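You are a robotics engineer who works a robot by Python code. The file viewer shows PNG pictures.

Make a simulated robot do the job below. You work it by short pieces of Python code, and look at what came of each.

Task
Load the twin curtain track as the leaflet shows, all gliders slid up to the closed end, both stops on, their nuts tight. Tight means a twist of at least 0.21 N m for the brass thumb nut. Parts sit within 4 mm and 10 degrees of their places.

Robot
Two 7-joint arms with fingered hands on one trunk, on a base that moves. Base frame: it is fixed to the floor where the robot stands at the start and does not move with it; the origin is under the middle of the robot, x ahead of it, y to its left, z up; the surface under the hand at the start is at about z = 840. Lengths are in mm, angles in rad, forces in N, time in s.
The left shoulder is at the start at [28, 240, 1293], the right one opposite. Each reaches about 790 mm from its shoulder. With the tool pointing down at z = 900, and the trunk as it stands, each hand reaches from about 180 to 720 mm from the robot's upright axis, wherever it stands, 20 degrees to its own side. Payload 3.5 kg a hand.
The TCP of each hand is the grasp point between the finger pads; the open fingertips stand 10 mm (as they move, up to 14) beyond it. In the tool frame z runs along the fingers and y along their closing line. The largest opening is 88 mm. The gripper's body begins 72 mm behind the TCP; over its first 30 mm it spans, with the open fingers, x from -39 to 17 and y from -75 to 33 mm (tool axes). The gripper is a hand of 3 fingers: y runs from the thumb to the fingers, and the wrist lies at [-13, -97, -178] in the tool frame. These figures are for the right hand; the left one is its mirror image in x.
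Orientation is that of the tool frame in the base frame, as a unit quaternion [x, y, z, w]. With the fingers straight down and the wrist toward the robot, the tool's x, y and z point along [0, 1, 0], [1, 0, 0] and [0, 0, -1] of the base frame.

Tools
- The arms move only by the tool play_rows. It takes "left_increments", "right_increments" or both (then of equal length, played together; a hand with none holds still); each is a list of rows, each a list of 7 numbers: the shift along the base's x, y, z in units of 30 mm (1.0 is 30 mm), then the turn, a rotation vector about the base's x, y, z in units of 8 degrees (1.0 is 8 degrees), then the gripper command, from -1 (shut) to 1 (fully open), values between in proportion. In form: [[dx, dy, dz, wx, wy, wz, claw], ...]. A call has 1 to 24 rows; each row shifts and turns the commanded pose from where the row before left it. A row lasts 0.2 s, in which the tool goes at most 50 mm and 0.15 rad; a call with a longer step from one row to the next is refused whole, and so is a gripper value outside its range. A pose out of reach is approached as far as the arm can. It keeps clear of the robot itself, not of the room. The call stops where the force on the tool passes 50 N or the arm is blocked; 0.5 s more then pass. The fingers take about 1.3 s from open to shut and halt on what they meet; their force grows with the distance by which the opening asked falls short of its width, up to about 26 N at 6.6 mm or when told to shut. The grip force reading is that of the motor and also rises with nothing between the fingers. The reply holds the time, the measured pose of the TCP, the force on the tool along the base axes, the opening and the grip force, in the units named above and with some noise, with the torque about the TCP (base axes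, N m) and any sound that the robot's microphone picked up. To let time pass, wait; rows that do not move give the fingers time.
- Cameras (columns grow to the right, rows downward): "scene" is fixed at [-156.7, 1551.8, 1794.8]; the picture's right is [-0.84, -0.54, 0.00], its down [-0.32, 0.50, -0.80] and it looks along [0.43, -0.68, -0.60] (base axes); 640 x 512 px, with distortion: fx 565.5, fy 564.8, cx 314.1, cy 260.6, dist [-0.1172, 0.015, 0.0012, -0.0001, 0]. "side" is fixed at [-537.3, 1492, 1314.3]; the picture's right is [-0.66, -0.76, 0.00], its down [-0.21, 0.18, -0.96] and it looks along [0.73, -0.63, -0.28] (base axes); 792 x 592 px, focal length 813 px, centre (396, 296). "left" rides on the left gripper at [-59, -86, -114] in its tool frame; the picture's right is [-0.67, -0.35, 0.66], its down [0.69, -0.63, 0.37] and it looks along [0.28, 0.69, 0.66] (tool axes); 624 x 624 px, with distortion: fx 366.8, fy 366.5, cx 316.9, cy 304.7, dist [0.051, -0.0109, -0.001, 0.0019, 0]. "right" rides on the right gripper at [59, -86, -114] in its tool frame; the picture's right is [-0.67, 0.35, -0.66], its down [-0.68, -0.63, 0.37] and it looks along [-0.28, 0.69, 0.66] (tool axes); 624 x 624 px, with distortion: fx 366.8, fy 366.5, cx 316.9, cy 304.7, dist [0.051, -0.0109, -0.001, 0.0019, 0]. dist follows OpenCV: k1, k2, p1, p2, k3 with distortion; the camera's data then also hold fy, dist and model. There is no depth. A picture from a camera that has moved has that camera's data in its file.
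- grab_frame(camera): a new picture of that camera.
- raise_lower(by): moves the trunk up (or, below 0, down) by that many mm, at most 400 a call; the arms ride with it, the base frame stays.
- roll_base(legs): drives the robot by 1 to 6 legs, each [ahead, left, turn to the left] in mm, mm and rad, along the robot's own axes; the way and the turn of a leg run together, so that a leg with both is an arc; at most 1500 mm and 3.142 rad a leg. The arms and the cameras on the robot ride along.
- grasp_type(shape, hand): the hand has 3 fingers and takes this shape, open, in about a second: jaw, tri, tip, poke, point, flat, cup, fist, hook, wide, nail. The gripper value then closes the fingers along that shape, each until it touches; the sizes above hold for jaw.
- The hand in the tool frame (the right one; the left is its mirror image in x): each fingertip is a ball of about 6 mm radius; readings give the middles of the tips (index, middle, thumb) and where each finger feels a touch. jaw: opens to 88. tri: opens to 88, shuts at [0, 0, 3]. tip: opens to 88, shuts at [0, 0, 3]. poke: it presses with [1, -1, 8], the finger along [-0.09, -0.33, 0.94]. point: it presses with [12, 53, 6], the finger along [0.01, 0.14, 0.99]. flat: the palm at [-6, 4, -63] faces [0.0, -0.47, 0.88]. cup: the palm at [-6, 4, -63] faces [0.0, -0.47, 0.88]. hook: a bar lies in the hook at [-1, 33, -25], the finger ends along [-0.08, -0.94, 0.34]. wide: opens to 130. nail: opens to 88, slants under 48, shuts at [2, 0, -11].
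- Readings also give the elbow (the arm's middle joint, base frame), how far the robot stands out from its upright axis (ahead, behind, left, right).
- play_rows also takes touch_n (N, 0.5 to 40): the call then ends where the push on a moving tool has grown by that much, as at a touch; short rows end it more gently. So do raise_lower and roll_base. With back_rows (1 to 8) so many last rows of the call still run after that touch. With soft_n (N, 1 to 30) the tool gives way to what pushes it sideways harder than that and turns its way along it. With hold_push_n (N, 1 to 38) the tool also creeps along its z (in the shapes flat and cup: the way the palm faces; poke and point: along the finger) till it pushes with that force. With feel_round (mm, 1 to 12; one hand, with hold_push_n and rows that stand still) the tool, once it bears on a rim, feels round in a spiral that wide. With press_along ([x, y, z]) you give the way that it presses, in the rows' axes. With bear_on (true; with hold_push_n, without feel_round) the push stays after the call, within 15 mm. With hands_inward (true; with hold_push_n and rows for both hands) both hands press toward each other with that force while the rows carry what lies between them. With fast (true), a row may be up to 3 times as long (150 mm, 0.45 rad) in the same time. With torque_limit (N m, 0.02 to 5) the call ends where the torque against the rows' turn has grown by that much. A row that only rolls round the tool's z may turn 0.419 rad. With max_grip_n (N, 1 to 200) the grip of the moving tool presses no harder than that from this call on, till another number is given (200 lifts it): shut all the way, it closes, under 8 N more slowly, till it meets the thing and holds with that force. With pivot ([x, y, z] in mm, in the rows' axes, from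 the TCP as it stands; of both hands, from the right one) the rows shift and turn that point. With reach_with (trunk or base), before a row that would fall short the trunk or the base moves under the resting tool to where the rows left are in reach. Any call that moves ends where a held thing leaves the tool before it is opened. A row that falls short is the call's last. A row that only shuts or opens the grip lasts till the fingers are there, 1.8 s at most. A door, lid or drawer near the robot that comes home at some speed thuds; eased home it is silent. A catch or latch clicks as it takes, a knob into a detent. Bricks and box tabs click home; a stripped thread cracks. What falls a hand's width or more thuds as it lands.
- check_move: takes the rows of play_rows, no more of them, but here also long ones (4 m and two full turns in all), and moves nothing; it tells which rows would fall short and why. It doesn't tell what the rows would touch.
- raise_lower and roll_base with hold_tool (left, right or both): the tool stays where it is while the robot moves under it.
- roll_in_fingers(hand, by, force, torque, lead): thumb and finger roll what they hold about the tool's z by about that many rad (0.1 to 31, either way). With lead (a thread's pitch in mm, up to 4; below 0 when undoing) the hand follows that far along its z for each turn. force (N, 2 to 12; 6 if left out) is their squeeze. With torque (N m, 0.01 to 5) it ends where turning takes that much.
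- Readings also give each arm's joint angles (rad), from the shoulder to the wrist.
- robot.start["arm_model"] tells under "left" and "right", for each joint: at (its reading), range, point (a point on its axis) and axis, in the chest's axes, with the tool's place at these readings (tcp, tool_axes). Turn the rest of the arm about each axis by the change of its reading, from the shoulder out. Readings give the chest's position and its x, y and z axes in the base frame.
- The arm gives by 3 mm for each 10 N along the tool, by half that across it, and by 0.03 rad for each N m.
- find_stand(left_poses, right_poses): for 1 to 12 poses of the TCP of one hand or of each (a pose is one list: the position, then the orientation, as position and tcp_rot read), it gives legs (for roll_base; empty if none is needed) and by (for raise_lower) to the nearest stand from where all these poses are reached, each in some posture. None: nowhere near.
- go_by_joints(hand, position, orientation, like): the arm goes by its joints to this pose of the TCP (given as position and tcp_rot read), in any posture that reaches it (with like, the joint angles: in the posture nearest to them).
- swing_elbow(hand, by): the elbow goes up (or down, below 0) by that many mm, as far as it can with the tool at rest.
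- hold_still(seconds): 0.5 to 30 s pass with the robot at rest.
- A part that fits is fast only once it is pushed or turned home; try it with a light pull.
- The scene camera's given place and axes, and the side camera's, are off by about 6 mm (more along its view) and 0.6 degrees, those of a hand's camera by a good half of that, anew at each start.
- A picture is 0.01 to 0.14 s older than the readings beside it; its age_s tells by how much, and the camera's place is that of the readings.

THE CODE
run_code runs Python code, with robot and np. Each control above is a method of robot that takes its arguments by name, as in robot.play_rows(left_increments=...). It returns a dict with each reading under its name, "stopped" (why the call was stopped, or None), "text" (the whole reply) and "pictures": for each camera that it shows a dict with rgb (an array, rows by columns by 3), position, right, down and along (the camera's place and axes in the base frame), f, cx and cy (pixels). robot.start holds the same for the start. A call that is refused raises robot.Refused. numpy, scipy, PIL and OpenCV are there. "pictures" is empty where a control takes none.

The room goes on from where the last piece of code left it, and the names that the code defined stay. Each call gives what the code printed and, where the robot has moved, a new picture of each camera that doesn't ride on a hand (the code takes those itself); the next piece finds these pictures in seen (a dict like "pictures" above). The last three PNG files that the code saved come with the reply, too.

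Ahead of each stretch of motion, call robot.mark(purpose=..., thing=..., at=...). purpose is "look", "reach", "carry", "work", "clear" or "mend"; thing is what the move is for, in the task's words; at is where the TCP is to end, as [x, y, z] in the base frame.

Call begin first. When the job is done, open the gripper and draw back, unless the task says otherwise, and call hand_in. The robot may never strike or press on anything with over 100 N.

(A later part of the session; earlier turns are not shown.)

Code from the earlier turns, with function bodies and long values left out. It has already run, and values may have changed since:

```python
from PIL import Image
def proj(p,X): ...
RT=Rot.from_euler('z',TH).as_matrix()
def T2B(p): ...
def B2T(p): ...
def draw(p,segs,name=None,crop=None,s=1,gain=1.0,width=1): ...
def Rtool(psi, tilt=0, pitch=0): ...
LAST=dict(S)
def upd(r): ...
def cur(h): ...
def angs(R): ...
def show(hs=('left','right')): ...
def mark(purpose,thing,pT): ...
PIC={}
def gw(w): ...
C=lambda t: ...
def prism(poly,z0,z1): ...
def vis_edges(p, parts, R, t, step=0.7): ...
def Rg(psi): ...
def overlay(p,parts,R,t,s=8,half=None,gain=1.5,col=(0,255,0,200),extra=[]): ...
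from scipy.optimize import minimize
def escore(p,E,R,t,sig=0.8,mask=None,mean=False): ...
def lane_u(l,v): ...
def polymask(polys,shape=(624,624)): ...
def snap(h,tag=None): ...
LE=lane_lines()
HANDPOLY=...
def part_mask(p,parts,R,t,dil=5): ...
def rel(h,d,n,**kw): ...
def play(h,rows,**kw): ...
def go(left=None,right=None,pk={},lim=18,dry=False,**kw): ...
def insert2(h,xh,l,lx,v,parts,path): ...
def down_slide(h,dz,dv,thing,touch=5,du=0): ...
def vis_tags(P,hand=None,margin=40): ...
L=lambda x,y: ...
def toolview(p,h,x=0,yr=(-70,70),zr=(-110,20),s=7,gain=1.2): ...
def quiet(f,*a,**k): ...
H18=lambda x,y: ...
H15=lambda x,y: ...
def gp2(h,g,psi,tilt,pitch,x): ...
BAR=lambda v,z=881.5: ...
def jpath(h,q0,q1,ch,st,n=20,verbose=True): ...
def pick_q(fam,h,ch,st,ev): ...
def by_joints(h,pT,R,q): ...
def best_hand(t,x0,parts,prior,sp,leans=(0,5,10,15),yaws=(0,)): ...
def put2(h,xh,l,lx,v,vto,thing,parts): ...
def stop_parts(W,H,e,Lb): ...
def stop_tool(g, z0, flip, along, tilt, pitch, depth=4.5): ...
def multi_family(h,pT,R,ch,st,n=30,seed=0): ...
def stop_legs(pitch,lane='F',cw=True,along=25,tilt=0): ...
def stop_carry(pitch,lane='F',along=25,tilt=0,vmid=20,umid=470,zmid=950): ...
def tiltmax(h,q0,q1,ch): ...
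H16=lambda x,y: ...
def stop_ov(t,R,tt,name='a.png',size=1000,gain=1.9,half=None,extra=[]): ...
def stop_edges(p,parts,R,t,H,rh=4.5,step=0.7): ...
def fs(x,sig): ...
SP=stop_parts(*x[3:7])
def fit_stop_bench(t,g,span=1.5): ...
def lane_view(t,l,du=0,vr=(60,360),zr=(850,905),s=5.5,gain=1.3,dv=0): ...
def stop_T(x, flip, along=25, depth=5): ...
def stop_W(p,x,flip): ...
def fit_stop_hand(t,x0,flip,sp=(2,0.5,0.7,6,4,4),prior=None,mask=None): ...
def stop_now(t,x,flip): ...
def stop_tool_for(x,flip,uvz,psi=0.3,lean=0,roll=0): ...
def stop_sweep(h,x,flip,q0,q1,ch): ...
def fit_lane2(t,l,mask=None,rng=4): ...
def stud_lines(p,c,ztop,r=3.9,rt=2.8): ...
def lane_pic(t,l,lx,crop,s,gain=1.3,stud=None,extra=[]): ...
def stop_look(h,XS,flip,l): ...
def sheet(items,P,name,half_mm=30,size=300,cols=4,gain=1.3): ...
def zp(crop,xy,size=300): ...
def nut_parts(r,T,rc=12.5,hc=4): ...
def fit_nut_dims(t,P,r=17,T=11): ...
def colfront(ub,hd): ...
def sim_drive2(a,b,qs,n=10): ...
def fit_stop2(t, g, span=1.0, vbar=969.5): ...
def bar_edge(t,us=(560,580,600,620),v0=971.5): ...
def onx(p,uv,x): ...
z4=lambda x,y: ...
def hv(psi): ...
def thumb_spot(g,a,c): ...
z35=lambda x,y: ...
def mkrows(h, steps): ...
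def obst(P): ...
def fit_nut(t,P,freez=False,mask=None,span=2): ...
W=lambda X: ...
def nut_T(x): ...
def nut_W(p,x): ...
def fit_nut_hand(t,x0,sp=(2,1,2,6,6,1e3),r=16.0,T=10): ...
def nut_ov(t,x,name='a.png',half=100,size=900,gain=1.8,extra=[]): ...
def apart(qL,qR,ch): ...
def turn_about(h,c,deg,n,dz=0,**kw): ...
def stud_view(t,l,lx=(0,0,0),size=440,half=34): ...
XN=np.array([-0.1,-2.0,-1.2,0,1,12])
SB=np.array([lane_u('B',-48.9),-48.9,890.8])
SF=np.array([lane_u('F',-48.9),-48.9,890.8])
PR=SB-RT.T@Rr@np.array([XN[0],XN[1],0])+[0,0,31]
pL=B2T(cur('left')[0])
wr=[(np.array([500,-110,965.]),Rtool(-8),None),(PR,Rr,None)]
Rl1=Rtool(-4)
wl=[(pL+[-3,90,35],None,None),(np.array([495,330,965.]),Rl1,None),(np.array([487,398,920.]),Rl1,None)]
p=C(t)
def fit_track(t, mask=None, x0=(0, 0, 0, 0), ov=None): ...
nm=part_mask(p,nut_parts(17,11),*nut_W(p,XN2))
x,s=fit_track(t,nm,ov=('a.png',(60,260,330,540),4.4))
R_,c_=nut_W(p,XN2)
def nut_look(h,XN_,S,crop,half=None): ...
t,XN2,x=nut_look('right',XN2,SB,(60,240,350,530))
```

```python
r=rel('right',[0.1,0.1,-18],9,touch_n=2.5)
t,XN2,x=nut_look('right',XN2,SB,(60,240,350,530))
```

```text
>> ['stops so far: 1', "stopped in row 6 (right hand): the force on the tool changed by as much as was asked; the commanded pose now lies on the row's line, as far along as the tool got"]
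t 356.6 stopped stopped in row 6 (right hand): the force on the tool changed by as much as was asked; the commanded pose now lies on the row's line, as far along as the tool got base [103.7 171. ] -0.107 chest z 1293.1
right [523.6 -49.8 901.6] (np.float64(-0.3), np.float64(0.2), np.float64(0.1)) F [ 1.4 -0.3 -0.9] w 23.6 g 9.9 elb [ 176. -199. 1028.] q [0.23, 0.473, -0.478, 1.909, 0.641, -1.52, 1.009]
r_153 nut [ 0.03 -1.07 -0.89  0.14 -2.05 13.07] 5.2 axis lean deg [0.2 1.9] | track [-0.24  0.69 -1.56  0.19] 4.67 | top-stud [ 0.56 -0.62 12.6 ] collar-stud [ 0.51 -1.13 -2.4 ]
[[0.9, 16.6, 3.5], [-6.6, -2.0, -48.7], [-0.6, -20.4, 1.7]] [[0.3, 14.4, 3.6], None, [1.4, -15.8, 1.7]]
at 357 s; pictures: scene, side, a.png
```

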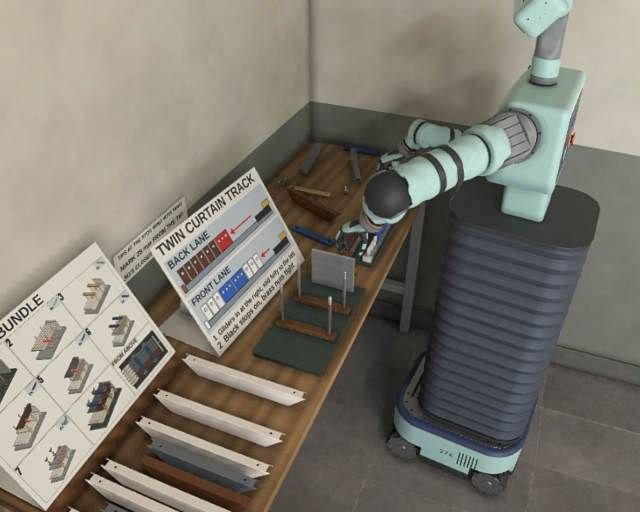

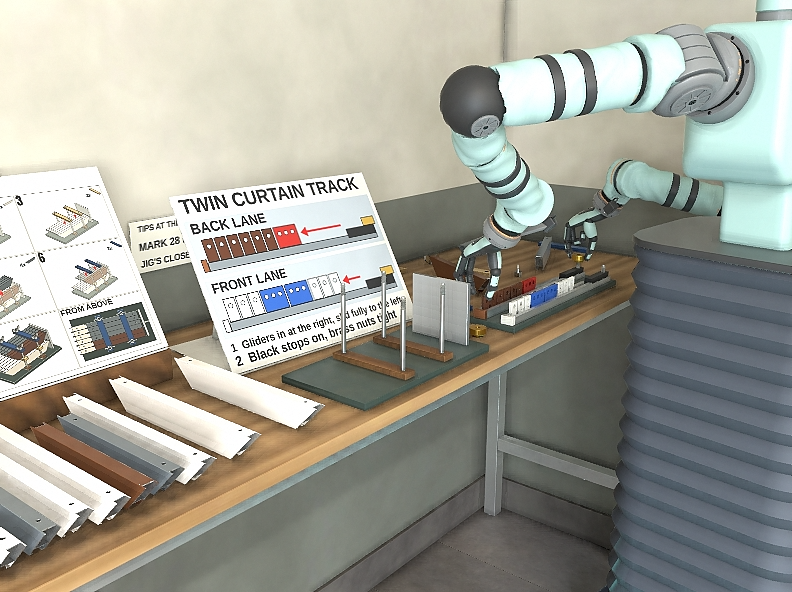

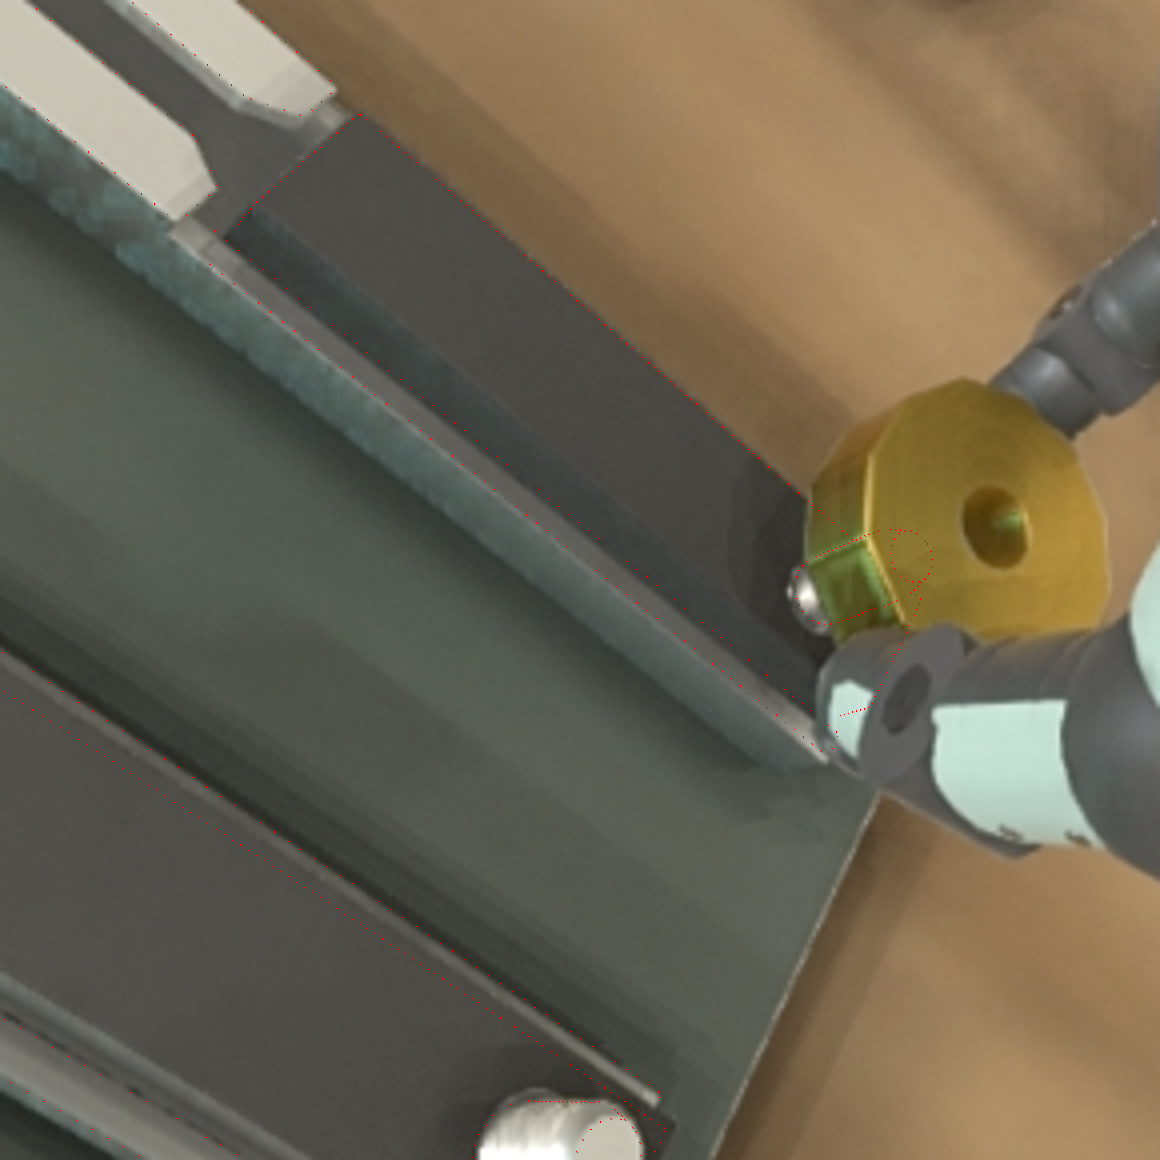

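```python
mark('work','brass thumb nut (back lane)',B2T(cur('right')[0])-[0,0,13])
r=play('right',[[0,0,0,0,0,0,-1]]*5,hold_push_n=3)
t,XN2,x=nut_look('right',XN2,SB,(60,240,350,530))
```

```text
>> ['stops so far: 1']
t 357.9 stopped None base [103.7 171. ] -0.107 chest z 1293.1
right [521.9 -50.1 895.9] (np.float64(-0.3), np.float64(0.2), np.float64(0.1)) F [ 0.8  0.1 -0.6] w 23.8 g 9.8 elb [ 175. -198. 1031.] q [0.227, 0.473, -0.483, 1.897, 0.63, -1.501, 1.002]
r_154 nut [ 0.24 -1.32 -1.17 -0.17 -1.9   7.03] 4.94 axis lean deg [-0.2  1.7] | track [ 0.58  0.21 -1.2   0.25] 4.63 | top-stud [ 0.32 -0.34  8.44] collar-stud [ 0.37 -0.79 -6.55]
[[0.1, 17.6, 3.3], [-6.6, -2.0, -48.7], [0.6, -20.0, 2.1]] [[-1.4, 14.6, 3.3], None, [1.4, -15.6, 2.7]]
at 358 s; pictures: scene, side, a.png
```

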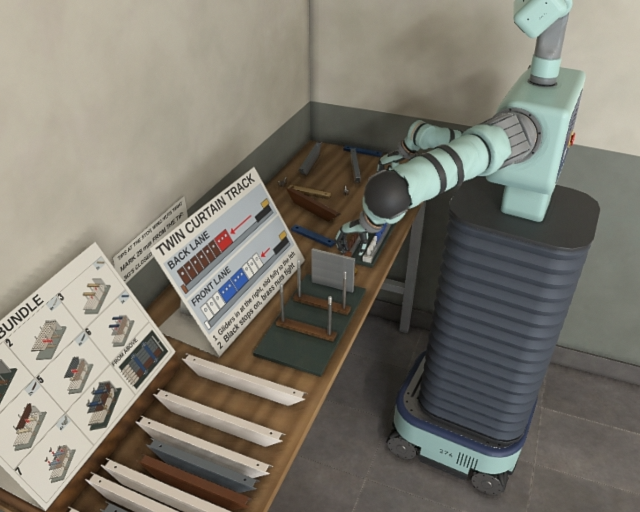

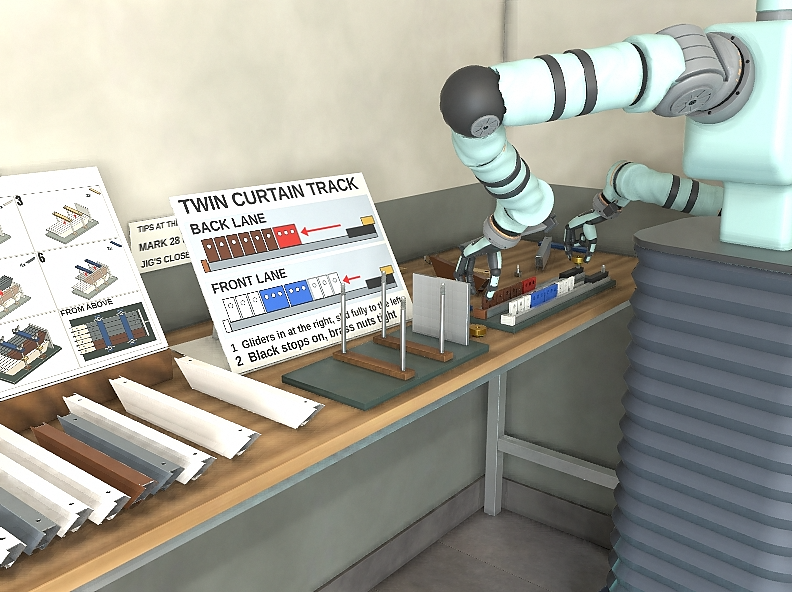

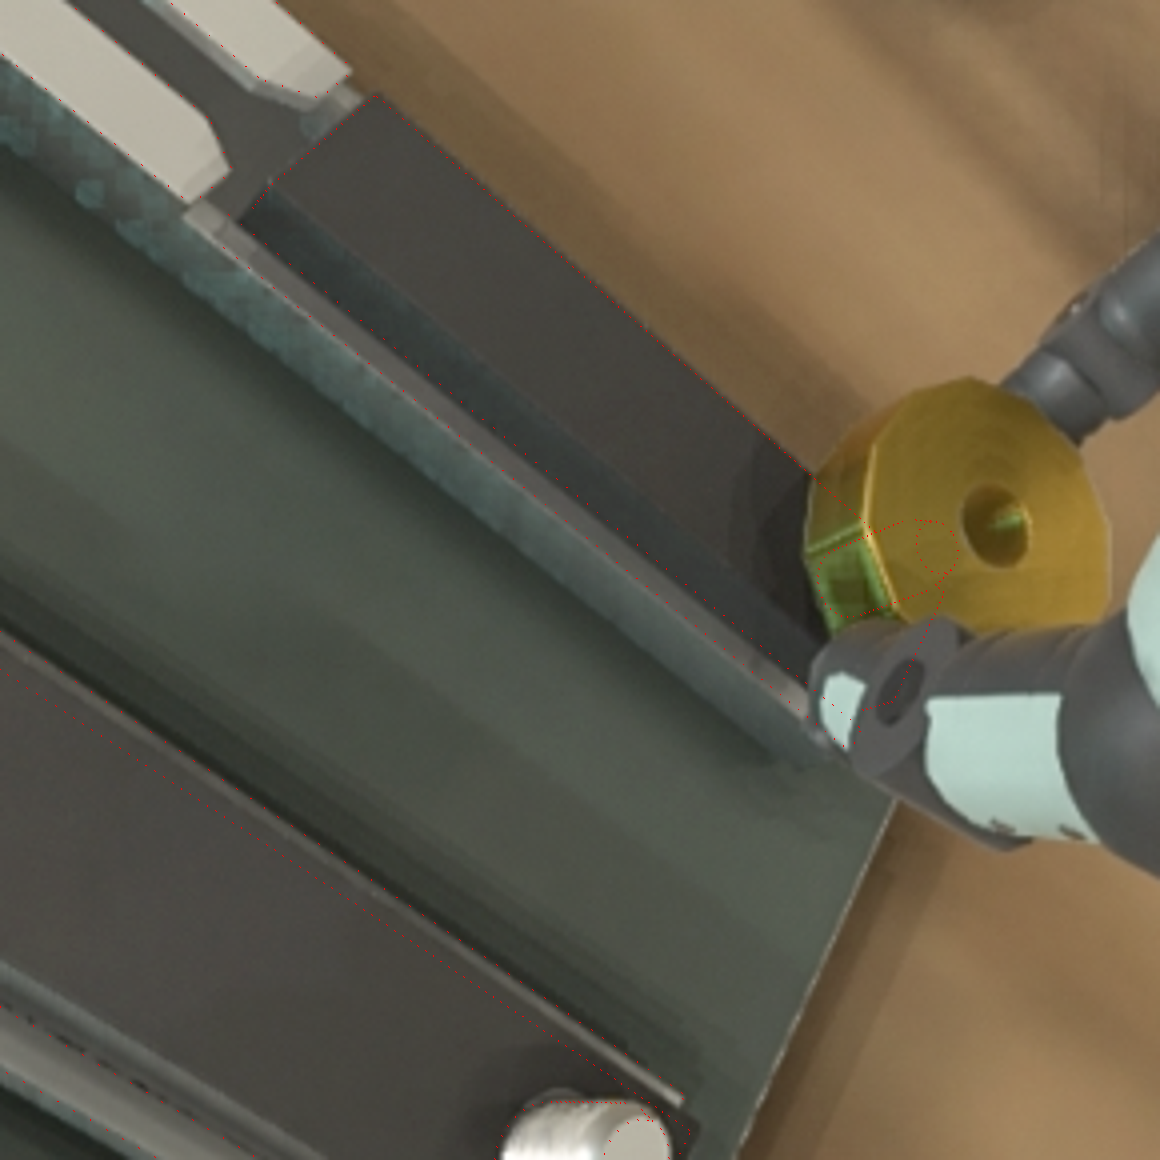

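```python
r=rel('right',[0,0,-9],6,touch_n=3)
t,XN2,x=nut_look('right',XN2,SB,(60,240,350,530))
```

```text
>> ['stops so far: 1', "stopped in row 6 (right hand): the force on the tool changed by as much as was asked; the commanded pose now lies on the row's line, as far along as the tool got"]
t 359.7 stopped stopped in row 6 (right hand): the force on the tool changed by as much as was asked; the commanded pose now lies on the row's line, as far along as the tool got base [103.7 171. ] -0.107 chest z 1293.1
right [524.1 -49.5 888.9] (np.float64(-0.3), np.float64(0.2), np.float64(0.1)) F [ 0.7 -0.9  0.2] w 25.3 g 10.3 elb [ 172. -198. 1030.] q [0.223, 0.469, -0.49, 1.88, 0.611, -1.473, 0.995]
r_155 nut [-0.7  -1.21 -1.62 -0.76  0.12 11.08] 4.91 axis lean deg [-0.8 -0.3] | track [ 0.05 -0.77 -2.12  0.26] 4.65 | top-stud [ 0.64 -0.99  2.26] collar-stud [  0.84  -0.92 -12.74]
[[0.1, 17.6, 3.3], [-6.6, -2.0, -48.7], [0.1, -19.4, 2.3]] [[-0.6, 13.8, 2.9], None, [0.4, -14.8, 1.8]]
at 360 s; pictures: scene, side, a.png
```

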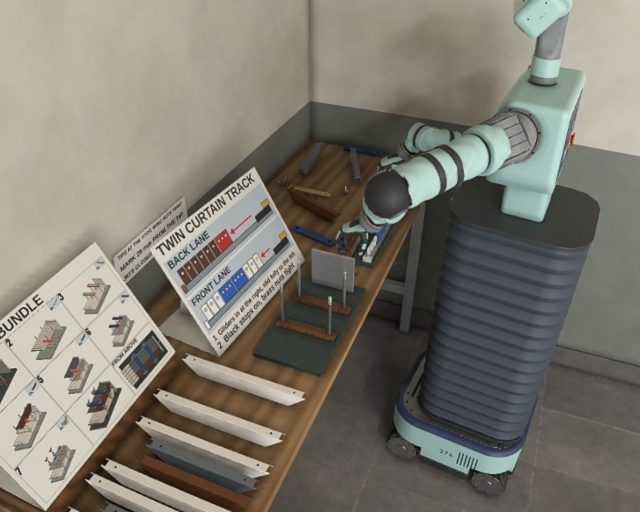

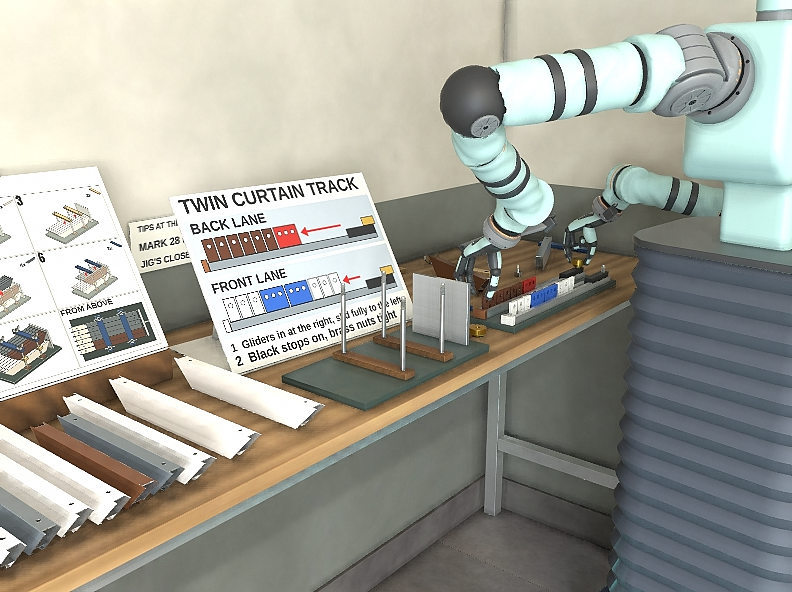

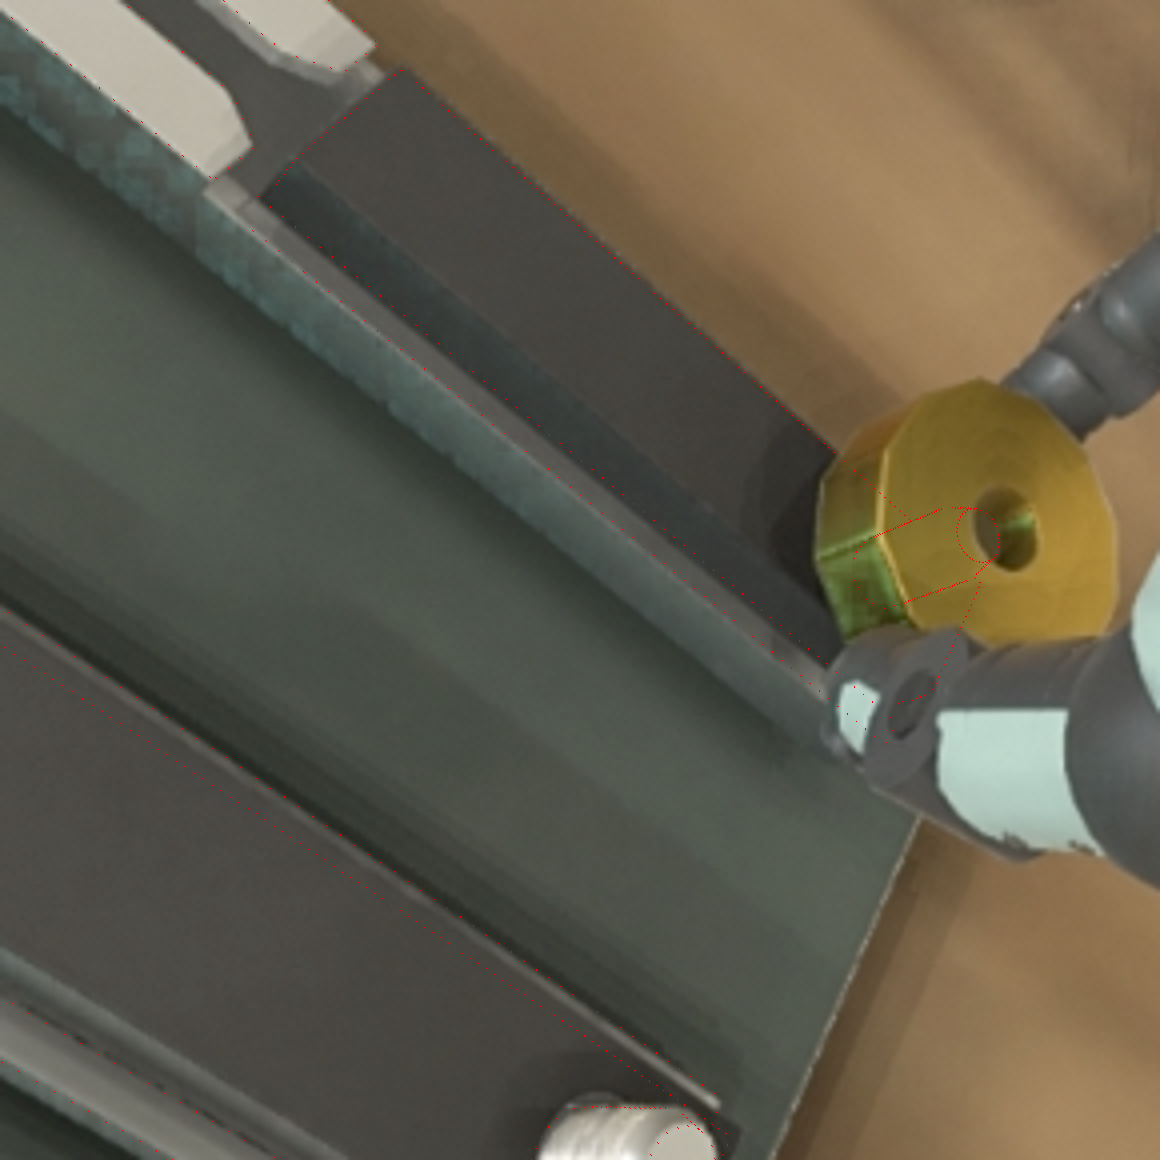

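```python
mark('work','brass thumb nut (back lane)',B2T(cur('right')[0])-[0,0,4])
r=upd(robot.roll_in_fingers(hand='right',by=6.3,force=7,torque=0.28,lead=1.25))
print([l for l in r['text'].split('\n') if not l.startswith(('left','chest','stands','trunk'))]); show('right')
t,XN2,x=nut_look('right',XN2,SB,(60,240,350,530))
```

```text
['time_s: 380.2', 'right_position: [523.3, 40.1, 887.9]', 'right_tcp_rot: [0.646, 0.764, 0.001, -0.002]', 'right_ft_force: [-0.2, 0.1, 0.8]', 'right_wrist_torque: [0.04, -0.04, 0.02]', 'right_width: 33.0', 'right_grasp_force: 0.0', 'right_shape: tip', 'right_fingertips: [[6.2, 21.1, 3.3], [-6.7, -2.7, -43.4], [-7.2, -22.3, 1.9]]', 'right_joint angles: [0.222, 0.469, -0.49, 1.878, 0.611, -1.47, 0.995]', 'right_elbow: [205.9, -167.7, 1029.8]', 'robot x, y, heading: [72.9, 186.2, 0.065]', 'stops so far: 1', 'fingers rolled: 6.266', 'strokes: 10']
t 380.2 stopped None base [103.7 171. ] -0.107 chest z 1293.1
right [522.4 -50.1 887.9] (np.float64(-0.3), np.float64(0.2), np.float64(0.1)) F [-0.2  0.1  0.8] w 33.0 g 0.0 elb [ 174. -200. 1030.] q [0.222, 0.469, -0.49, 1.878, 0.611, -1.47, 0.995]
r_156 nut [-0.35 -0.98 -1.78 -0.1   0.44 -1.64] 4.85 axis lean deg [-0.  -0.6] | track [-0.43  0.29 -2.55  0.2 ] 4.68 | top-stud [ 0.34 -0.65  1.31] collar-stud [  0.34  -0.48 -13.69]
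[[6.2, 21.1, 3.3], [-6.7, -2.7, -43.4], [-7.2, -22.3, 1.9]] [[-0.6, 13.8, 2.9], None, [0.4, -14.8, 1.8]]
at 380 s; pictures: scene, side, a.png
```

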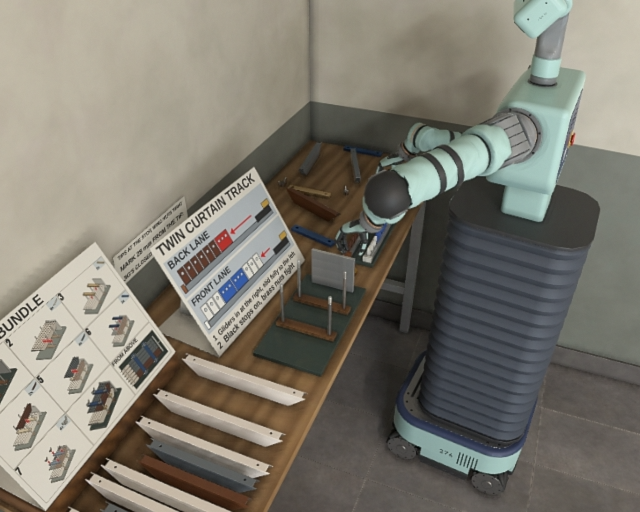

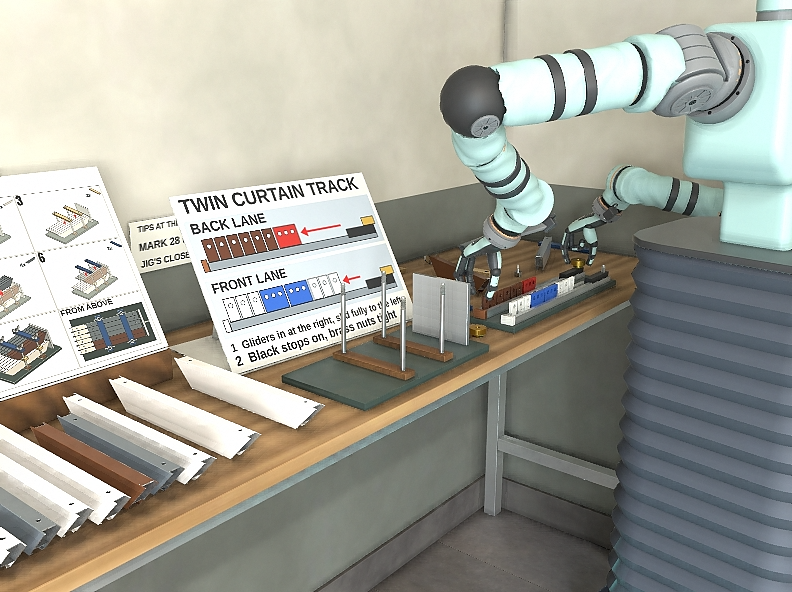

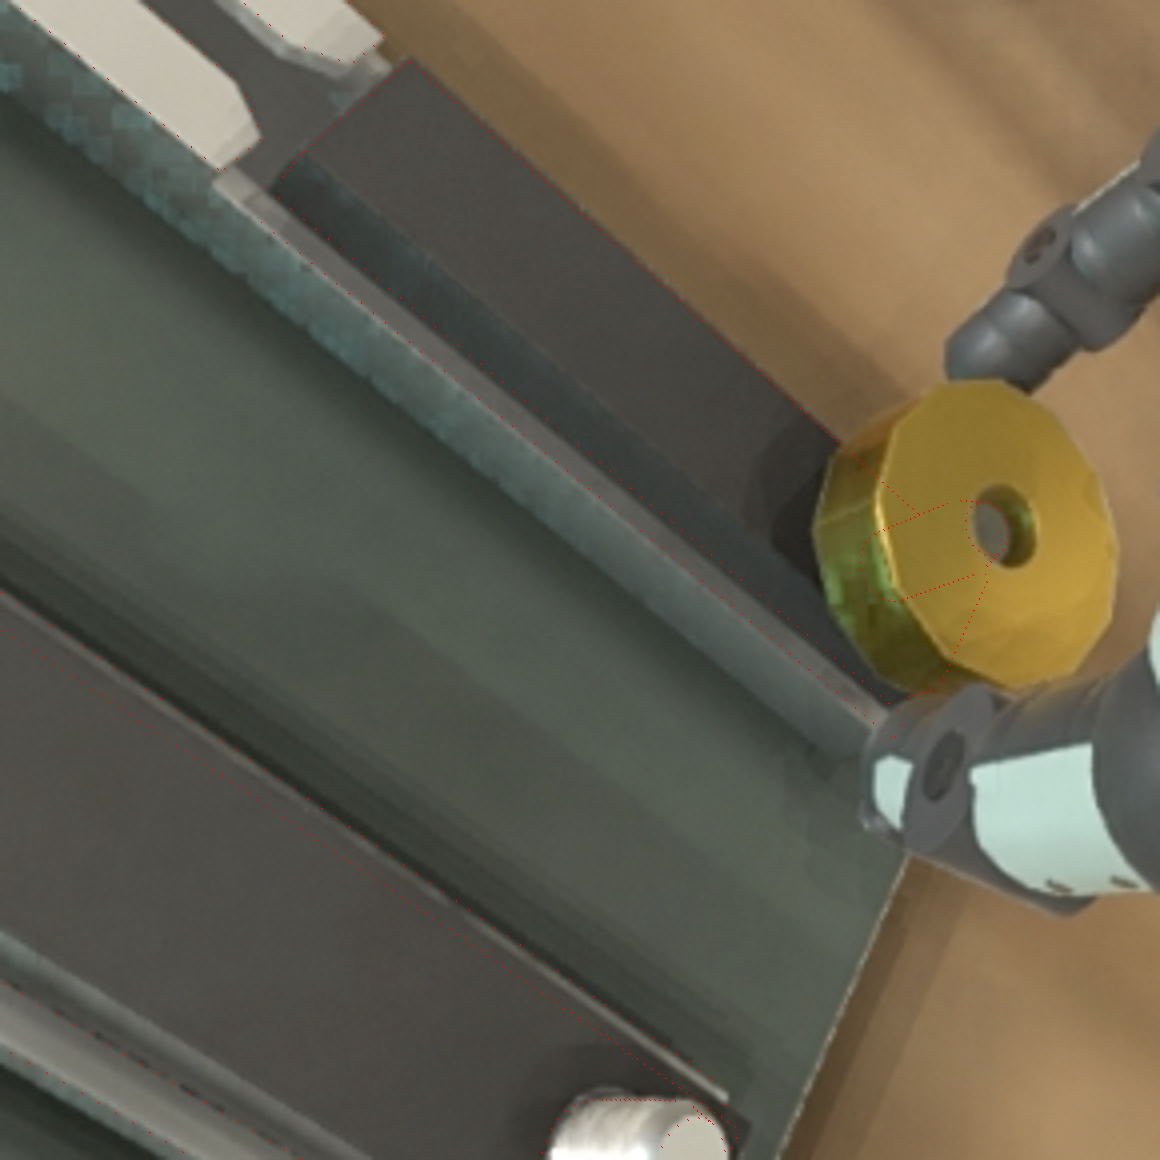

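```python
r=upd(robot.roll_in_fingers(hand='right',by=18,force=7,torque=0.28,lead=1.25))
print([l for l in r['text'].split('\n') if not l.startswith(('left','chest','stands','trunk'))]); show('right')
t,XN2,x=nut_look('right',XN2,SB,(60,240,350,530))
```

```text
['time_s: 440.7', 'right_position: [521.4, 40.7, 883.1]', 'right_tcp_rot: [-0.237, 0.971, -0.001, 0.004]', 'right_ft_force: [0.7, 0.1, -0.3]', 'right_mean force: [-0.28, 0.2, 0.23]', 'right_wrist_torque: [-0.01, -0.03, 0.02]', 'right_width: 55.2', 'right_grasp_force: 0.1', 'right_shape: tip', 'right_fingertips: [[0.1, 33.1, 3.9], [-6.6, -2.8, -39.6], [0.1, -34.8, 2.8]]', 'right_joint angles: [0.703, 0.653, -0.777, 1.25, 2.091, -1.655, -1.063]', 'right_elbow: [326.9, -178.5, 1118.2]', 'robot x, y, heading: [72.9, 186.3, 0.065]', 'stops so far: 1', 'fingers rolled: 10.455', 'strokes: 16', 'stopped: the twist at the wrist rose to the torque asked for']
t 440.7 stopped the twist at the wrist rose to the torque asked for base [103.7 171.1] -0.107 chest z 1293.1
right [520.7 -49.1 883.1] (np.float64(107.6), np.float64(-0.4), np.float64(0.2)) F [ 0.7 -0.  -0.3] w 55.2 g 0.1 elb [ 292. -232. 1118.] q [0.703, 0.653, -0.777, 1.25, 2.091, -1.655, -1.063]
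r_157 nut [-2.47 -1.83 -2.1  -2.04 -0.4   2.  ] 5.74 axis lean deg [-0.1 -2.1] | track [ 2.12 -2.54 -0.22  0.07] 5.55 | top-stud [ 0.55  3.73 -4.43] collar-stud [  0.58   4.27 -19.42]
[[0.1, 33.1, 3.9], [-6.6, -2.8, -39.6], [0.1, -34.8, 2.8]] [[-0.6, 13.8, 2.9], None, [0.4, -14.8, 1.8]]
at 441 s; pictures: scene, side, a.png
```

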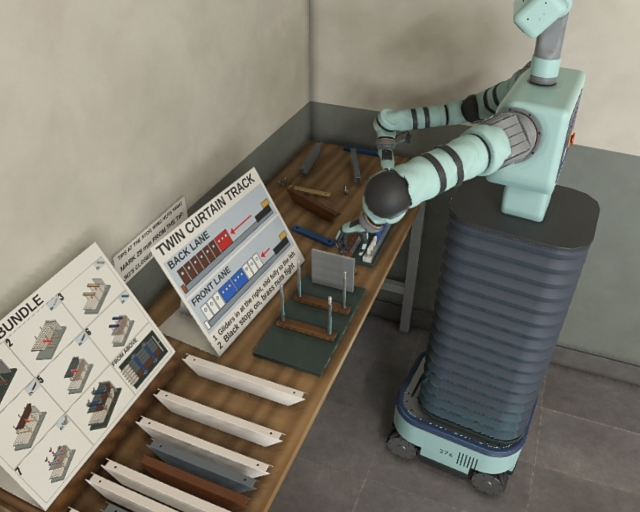

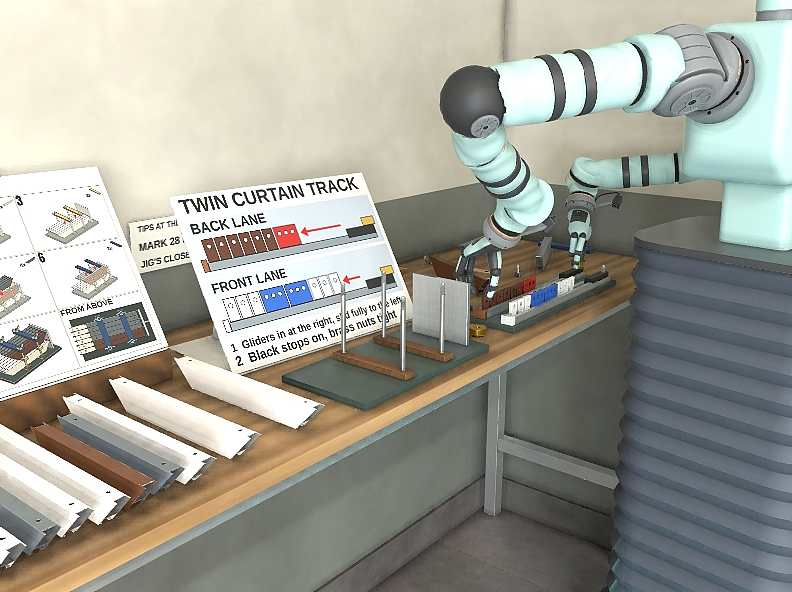

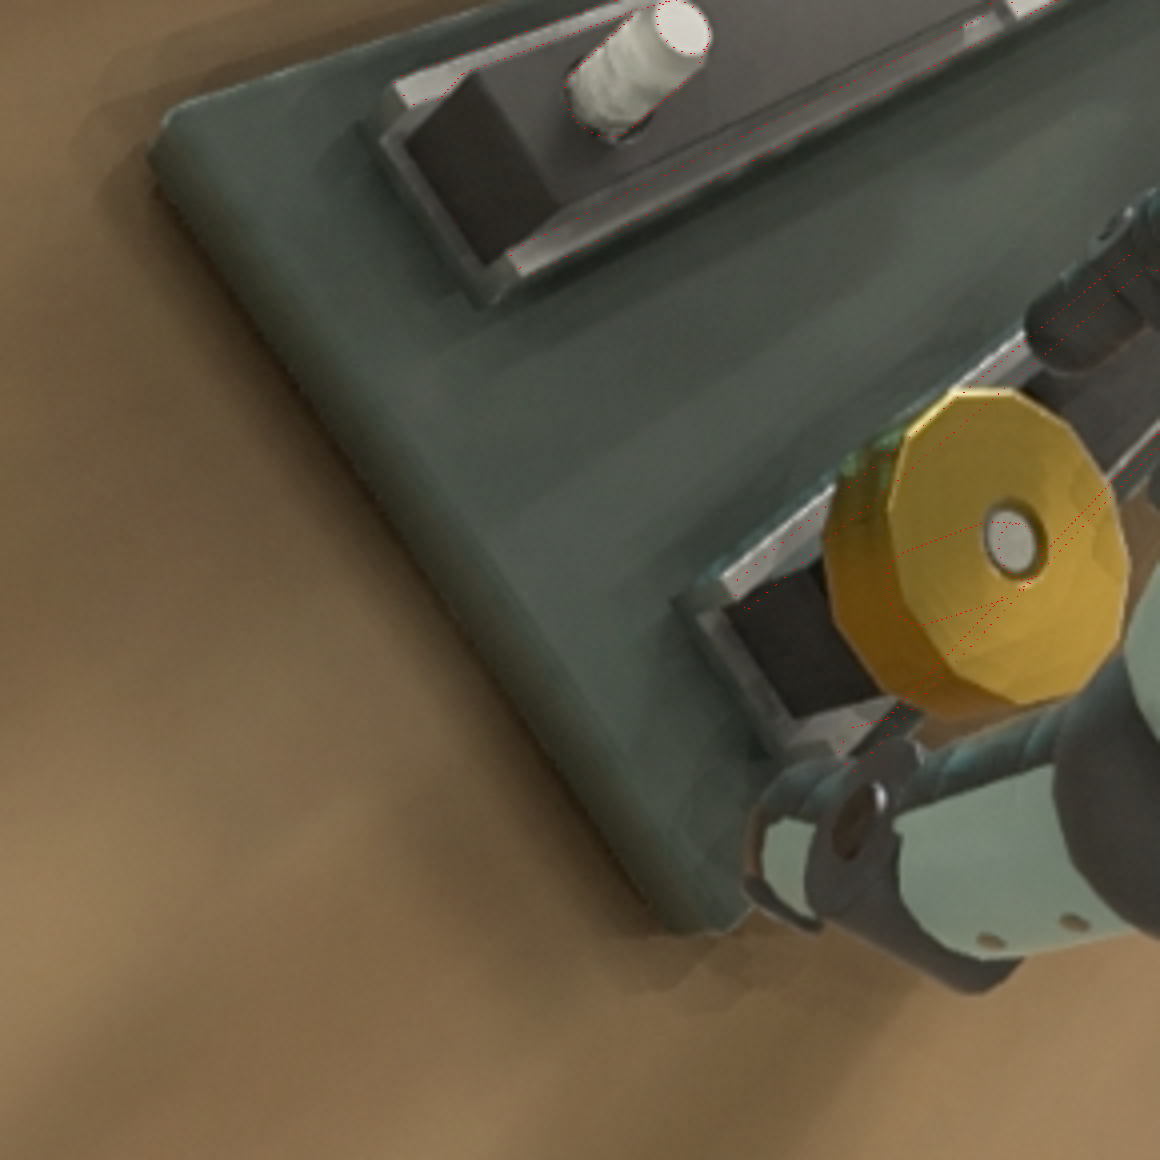

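```python
p=C('r_157')
Xa,s=fit_nut_hand('r_157',XN2,sp=(3,3,3,2,2,1e3),r=16.15); print(Xa.round(2),s)
# protrusion of the bare front stud over its stop, from three pictures
def stud_prot(t,S,x):
    p=C(t); a=np.linspace(0,2*np.pi,60,endpoint=False); ring=lambda r:(np.c_[r*np.cos(a),r*np.sin(a),0*a],np.c_[-np.sin(a),np.cos(a),0*a],np.ones(60,bool))
    c=S+x[:3]; f=lambda y:-escore(p,ring(y[2]),Rg(0),T2B([y[0],y[1],c[2]]),0.7,None,True)
    y=min([np.array([c[0]+i,c[1]+j,2.8]) for i in np.arange(-2,2.1,.5) for j in np.arange(-2,2.1,.5)],key=f); y=minimize(f,y,method='Nelder-Mead',options=dict(initial_simplex=np.vstack([y,y+np.diag([.3,.3,.2])]))).x
    return proj(p,T2B([y[0],y[1],c[2]])),y
for t in ('r_157','l_150','r_126'):
    x=fit_track(t)[0]; uv,y=stud_prot(t,SF,x); print(t,x.round(2),(y[:2]-SF[:2]-x[:2]).round(2),y[2].round(2),'cam dir',((B2T(C(t)['position'])-SF)/(B2T(C(t)['position'])-SF)[2]).round(2))
S_=Image.new('RGB',(1400,700))
q=seen['side']; uv=proj(q,T2B(SB-[30,0,5])); S_.paste(draw(q,[],None,(int(uv[0]-25),int(uv[1]-28),int(uv[0]+25),int(uv[1]+22)),14,1.3),(0,0))
ims=[overlay(C(t),nut_parts(16.15,10,10,5),Rg(4),T2B([859.8,321.7,856.5]),350,gain=1.8).resize((350,350)) for t in ('r_87','r_85','r_37','r_58')]
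for i,im in enumerate(ims): S_.paste(im,(700+(i%2)*350,(i//2)*350))
S_.save('a.png'); draw(p,[],'b.png',None,1.6,1.3)
```

```text
[-1.62 -3.33 -3.98 -2.26 -0.44  1.84] 5.823741139032154
r_157 [ 1.91 -1.88 -0.96  0.05] [-0.   -0.39] 2.94 cam dir [ 0.27 -0.93  1.  ]
l_150 [ 0.88 -0.13 -0.89  0.01] [-0.15 -0.02] 3.41 cam dir [-0.19 -0.16  1.  ]
r_126 [ 0.61 -0.61 -1.91 -0.1 ] [-0.11 -0.28] 2.99 cam dir [ 0.53 -0.24  1.  ]
at 441 s; pictures: a.png, b.png
```

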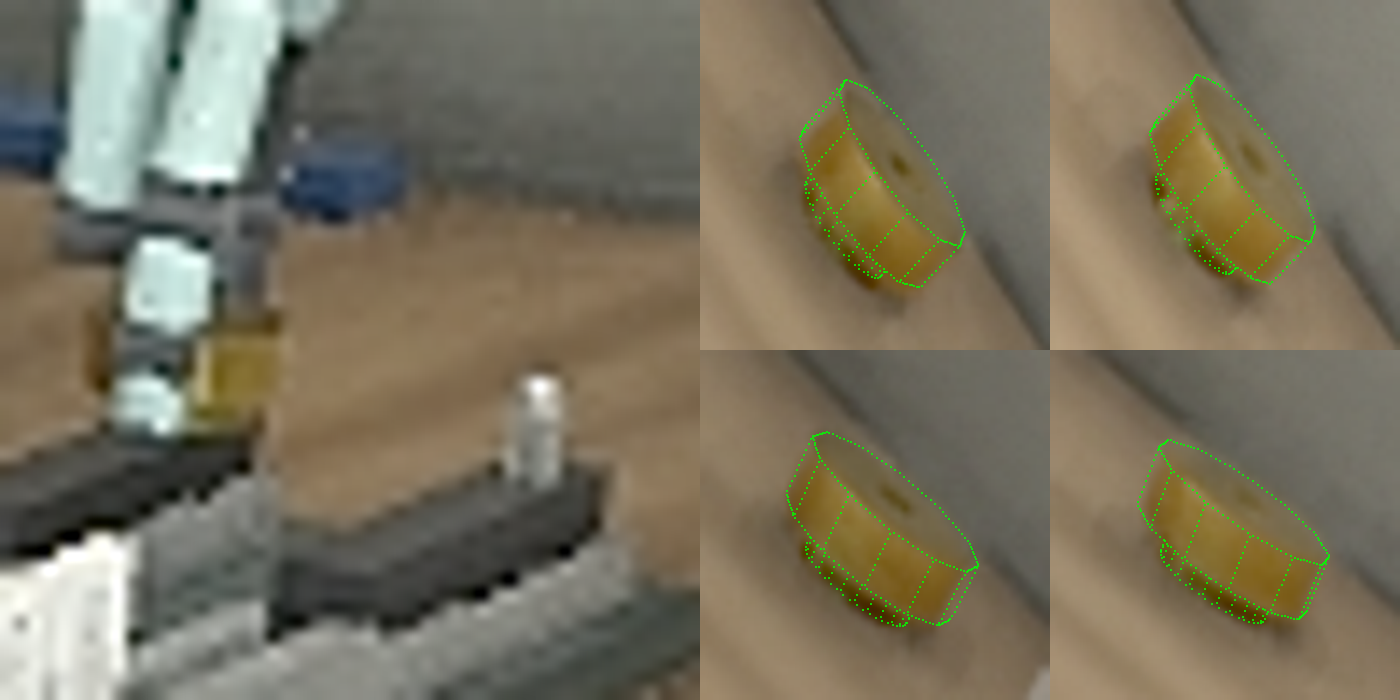

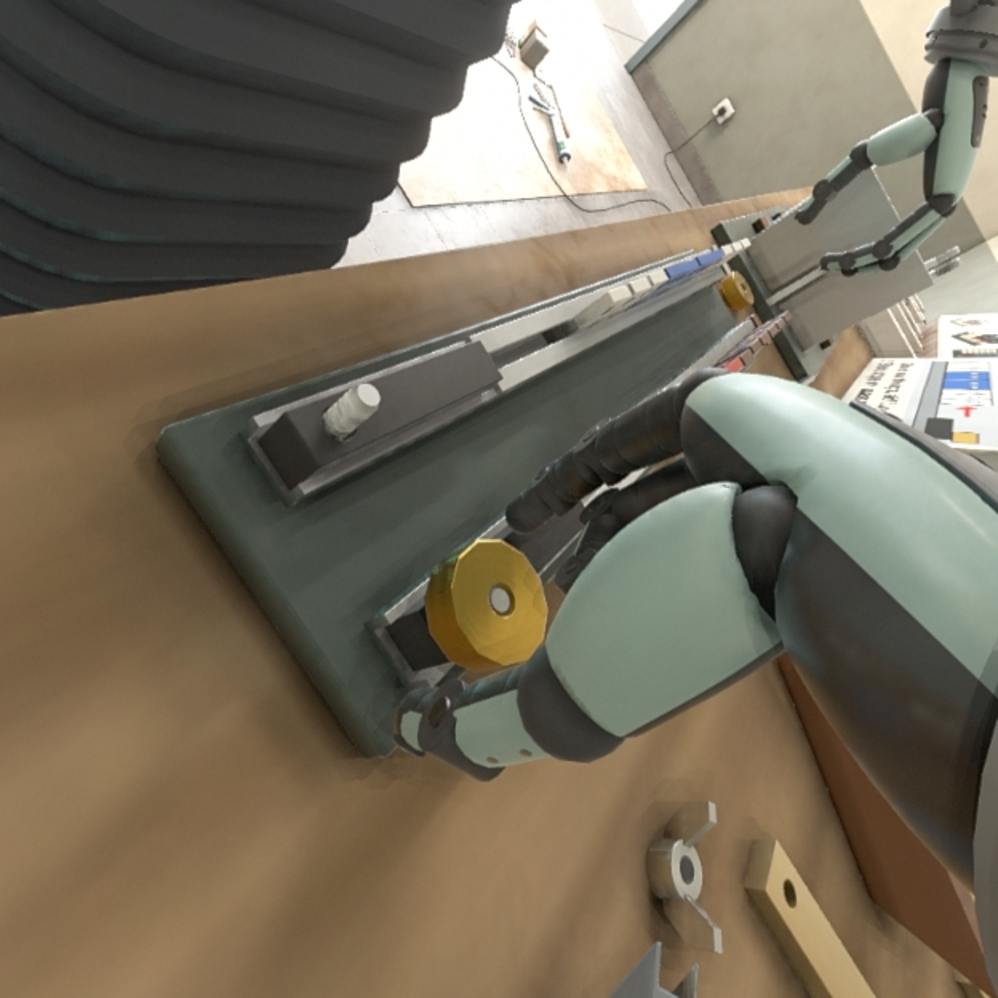

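```python
p0,R0=cur('right'); d=R0@np.array([-1.9,-1.5,-0.5])/30
r=play('right',[[*map(float,d),0,0,0,gw(42)],[0,0,0,0,0,0,-1],[0,0,0,0,0,0,-1],[0,0,0,0,0,0,-1]],max_grip_n=22); print(r['right_fingertips'],r.get('right_touch'),r['right_wrist_torque'],r.get('right_mean force'))
t0=snap('right'); Xa,s=fit_nut_hand(t0,[0,-1.5,-3.5,0,0,2],sp=(3,3,3,2,2,1e3),r=16.15); print(t0,Xa.round(2),round(s,2)); nut_ov(t0,Xa)
```

```text
>> ['stops so far: 1']
t 442.8 stopped None base [103.7 171.1] -0.107 chest z 1291.7
right [523.3 -49.5 884.2] (np.float64(107.6), np.float64(-0.4), np.float64(0.2)) F [ 2.1  1.  -0.2] w 21.4 g 22.1 elb [ 297. -230. 1120.] q [0.709, 0.651, -0.777, 1.241, 2.094, -1.658, -1.066]
[[0.1, 16.6, 3.2], [-7.3, -2.7, -45.2], [-0.3, -20.9, 2.5]] [[1.2, 15.2, 2.6], None, [0.7, -16.3, 1.5]] [0.01, 0.02, 0.01] [1.15, 1.09, 0.15]
r_158 [ 0.6  -2.15 -3.06 -1.48  2.84 -2.25] 6.02
at 443 s; pictures: scene, side, a.png
```

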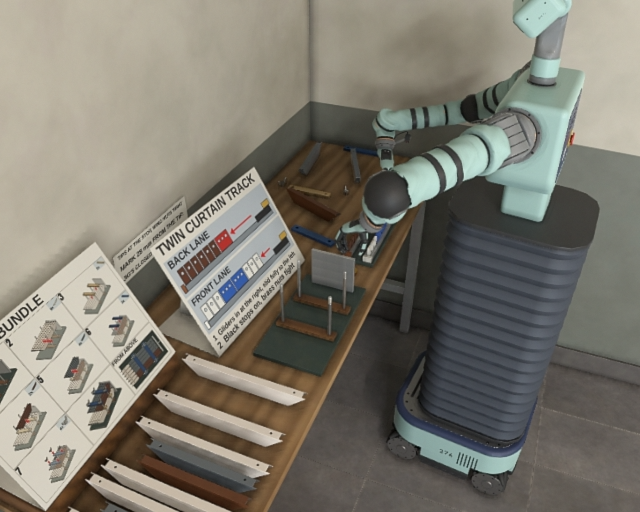

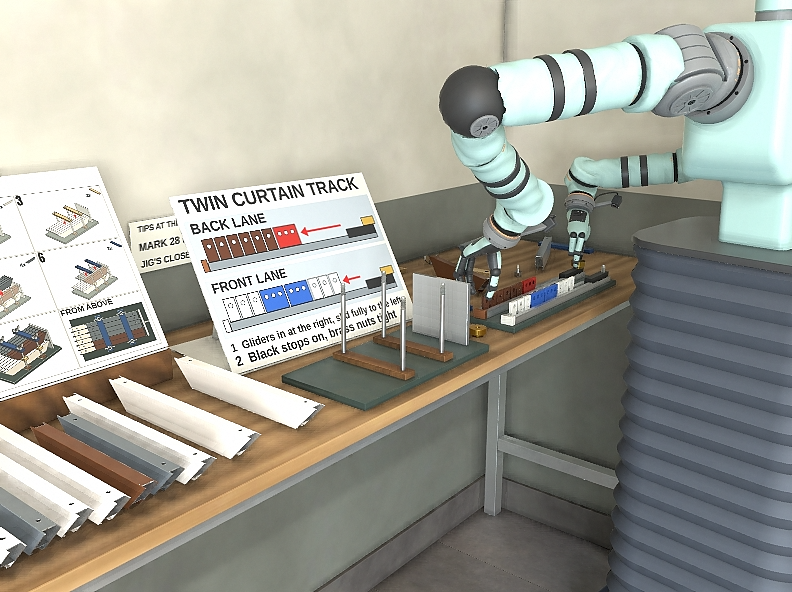

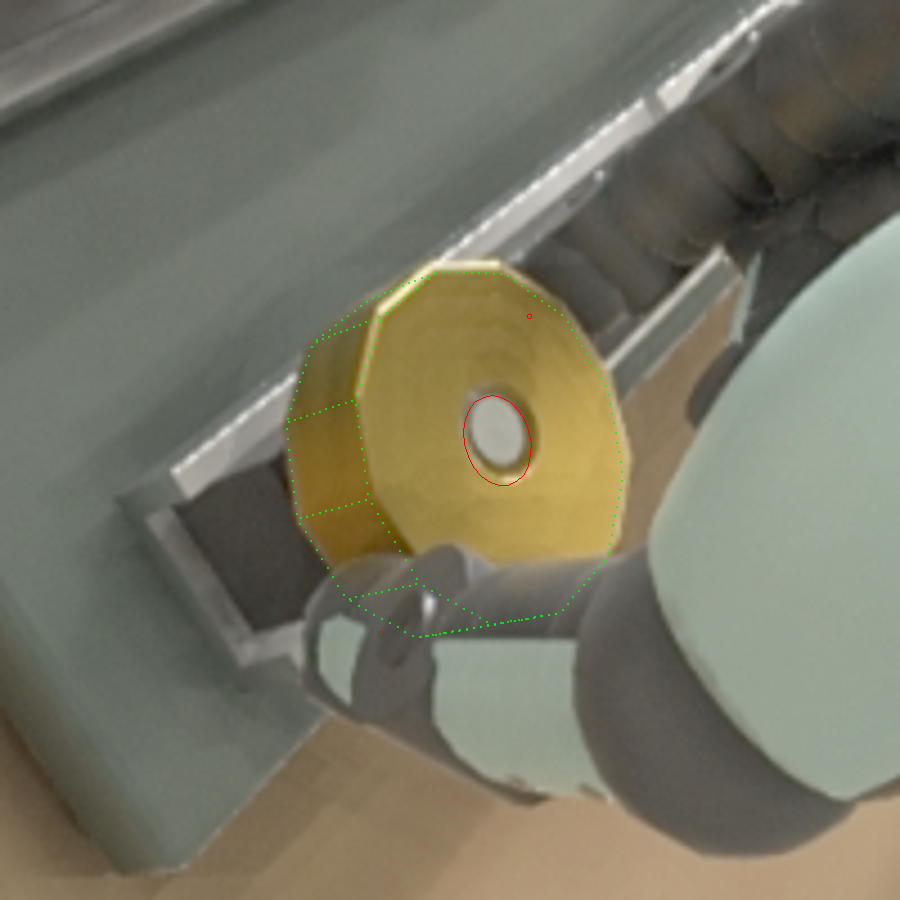

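```python
piv=[float(v) for v in cur('right')[1]@np.array([0.3,-1.6,0])]
r=play('right',[[0,0,0,0,0,-2.5/8,-1]]*14,torque_limit=0.3,pivot=piv); print(r['right_fingertips'],r.get('right_touch'),r['right_wrist_torque'])
t1=snap('right'); Xb,s=fit_nut_hand(t1,Xa,sp=(3,3,3,2,2,1e3),r=16.15); print(t1,Xb.round(2),round(s,2))
for tt,X in (('r_157',np.array([-1.62,-3.33,-3.98,-2.26,-0.44,1.84])),(t0,Xa),(t1,Xb)):
    M=RT.T@nut_W(C(tt),X)[0]; print(tt,'nut angle mod 30',round(np.degrees(np.arctan2(M[1,0],M[0,0]))%30,1),'hand',angs(PIC[tt]['R'])[0])
nut_ov(t1,Xb)
```

```text
>> ['stops so far: 1']
t 447.5 stopped stopped in row 14 (right hand): the torque grew by the amount asked; the commanded pose is now the measured one base [103.7 171. ] -0.107 chest z 1291.9
right [523.8 -49.1 883.9] (np.float64(77.4), np.float64(-0.2), np.float64(0.2)) F [0.7 0.2 0.8] w 21.2 g 21.9 elb [ 253. -256. 1109.] q [0.562, 0.74, -0.719, 1.48, 1.805, -1.279, -0.667]
[[2.7, 16.6, 4.1], [-6.9, -2.0, -49.2], [-0.3, -19.3, 1.8]] [[1.8, 13.8, 2.3], None, [0.6, -16.1, 1.8]] [0.04, 0.0, 0.33]
r_159 [ 1.44 -3.29 -3.42 -1.43  4.58 -0.23] 5.66
r_157 nut angle mod 30 19.5 hand 107.6
r_158 nut angle mod 30 15.4 hand 107.6
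r_159 nut angle mod 30 17.2 hand 77.3
at 447 s; pictures: scene, side, a.png
```

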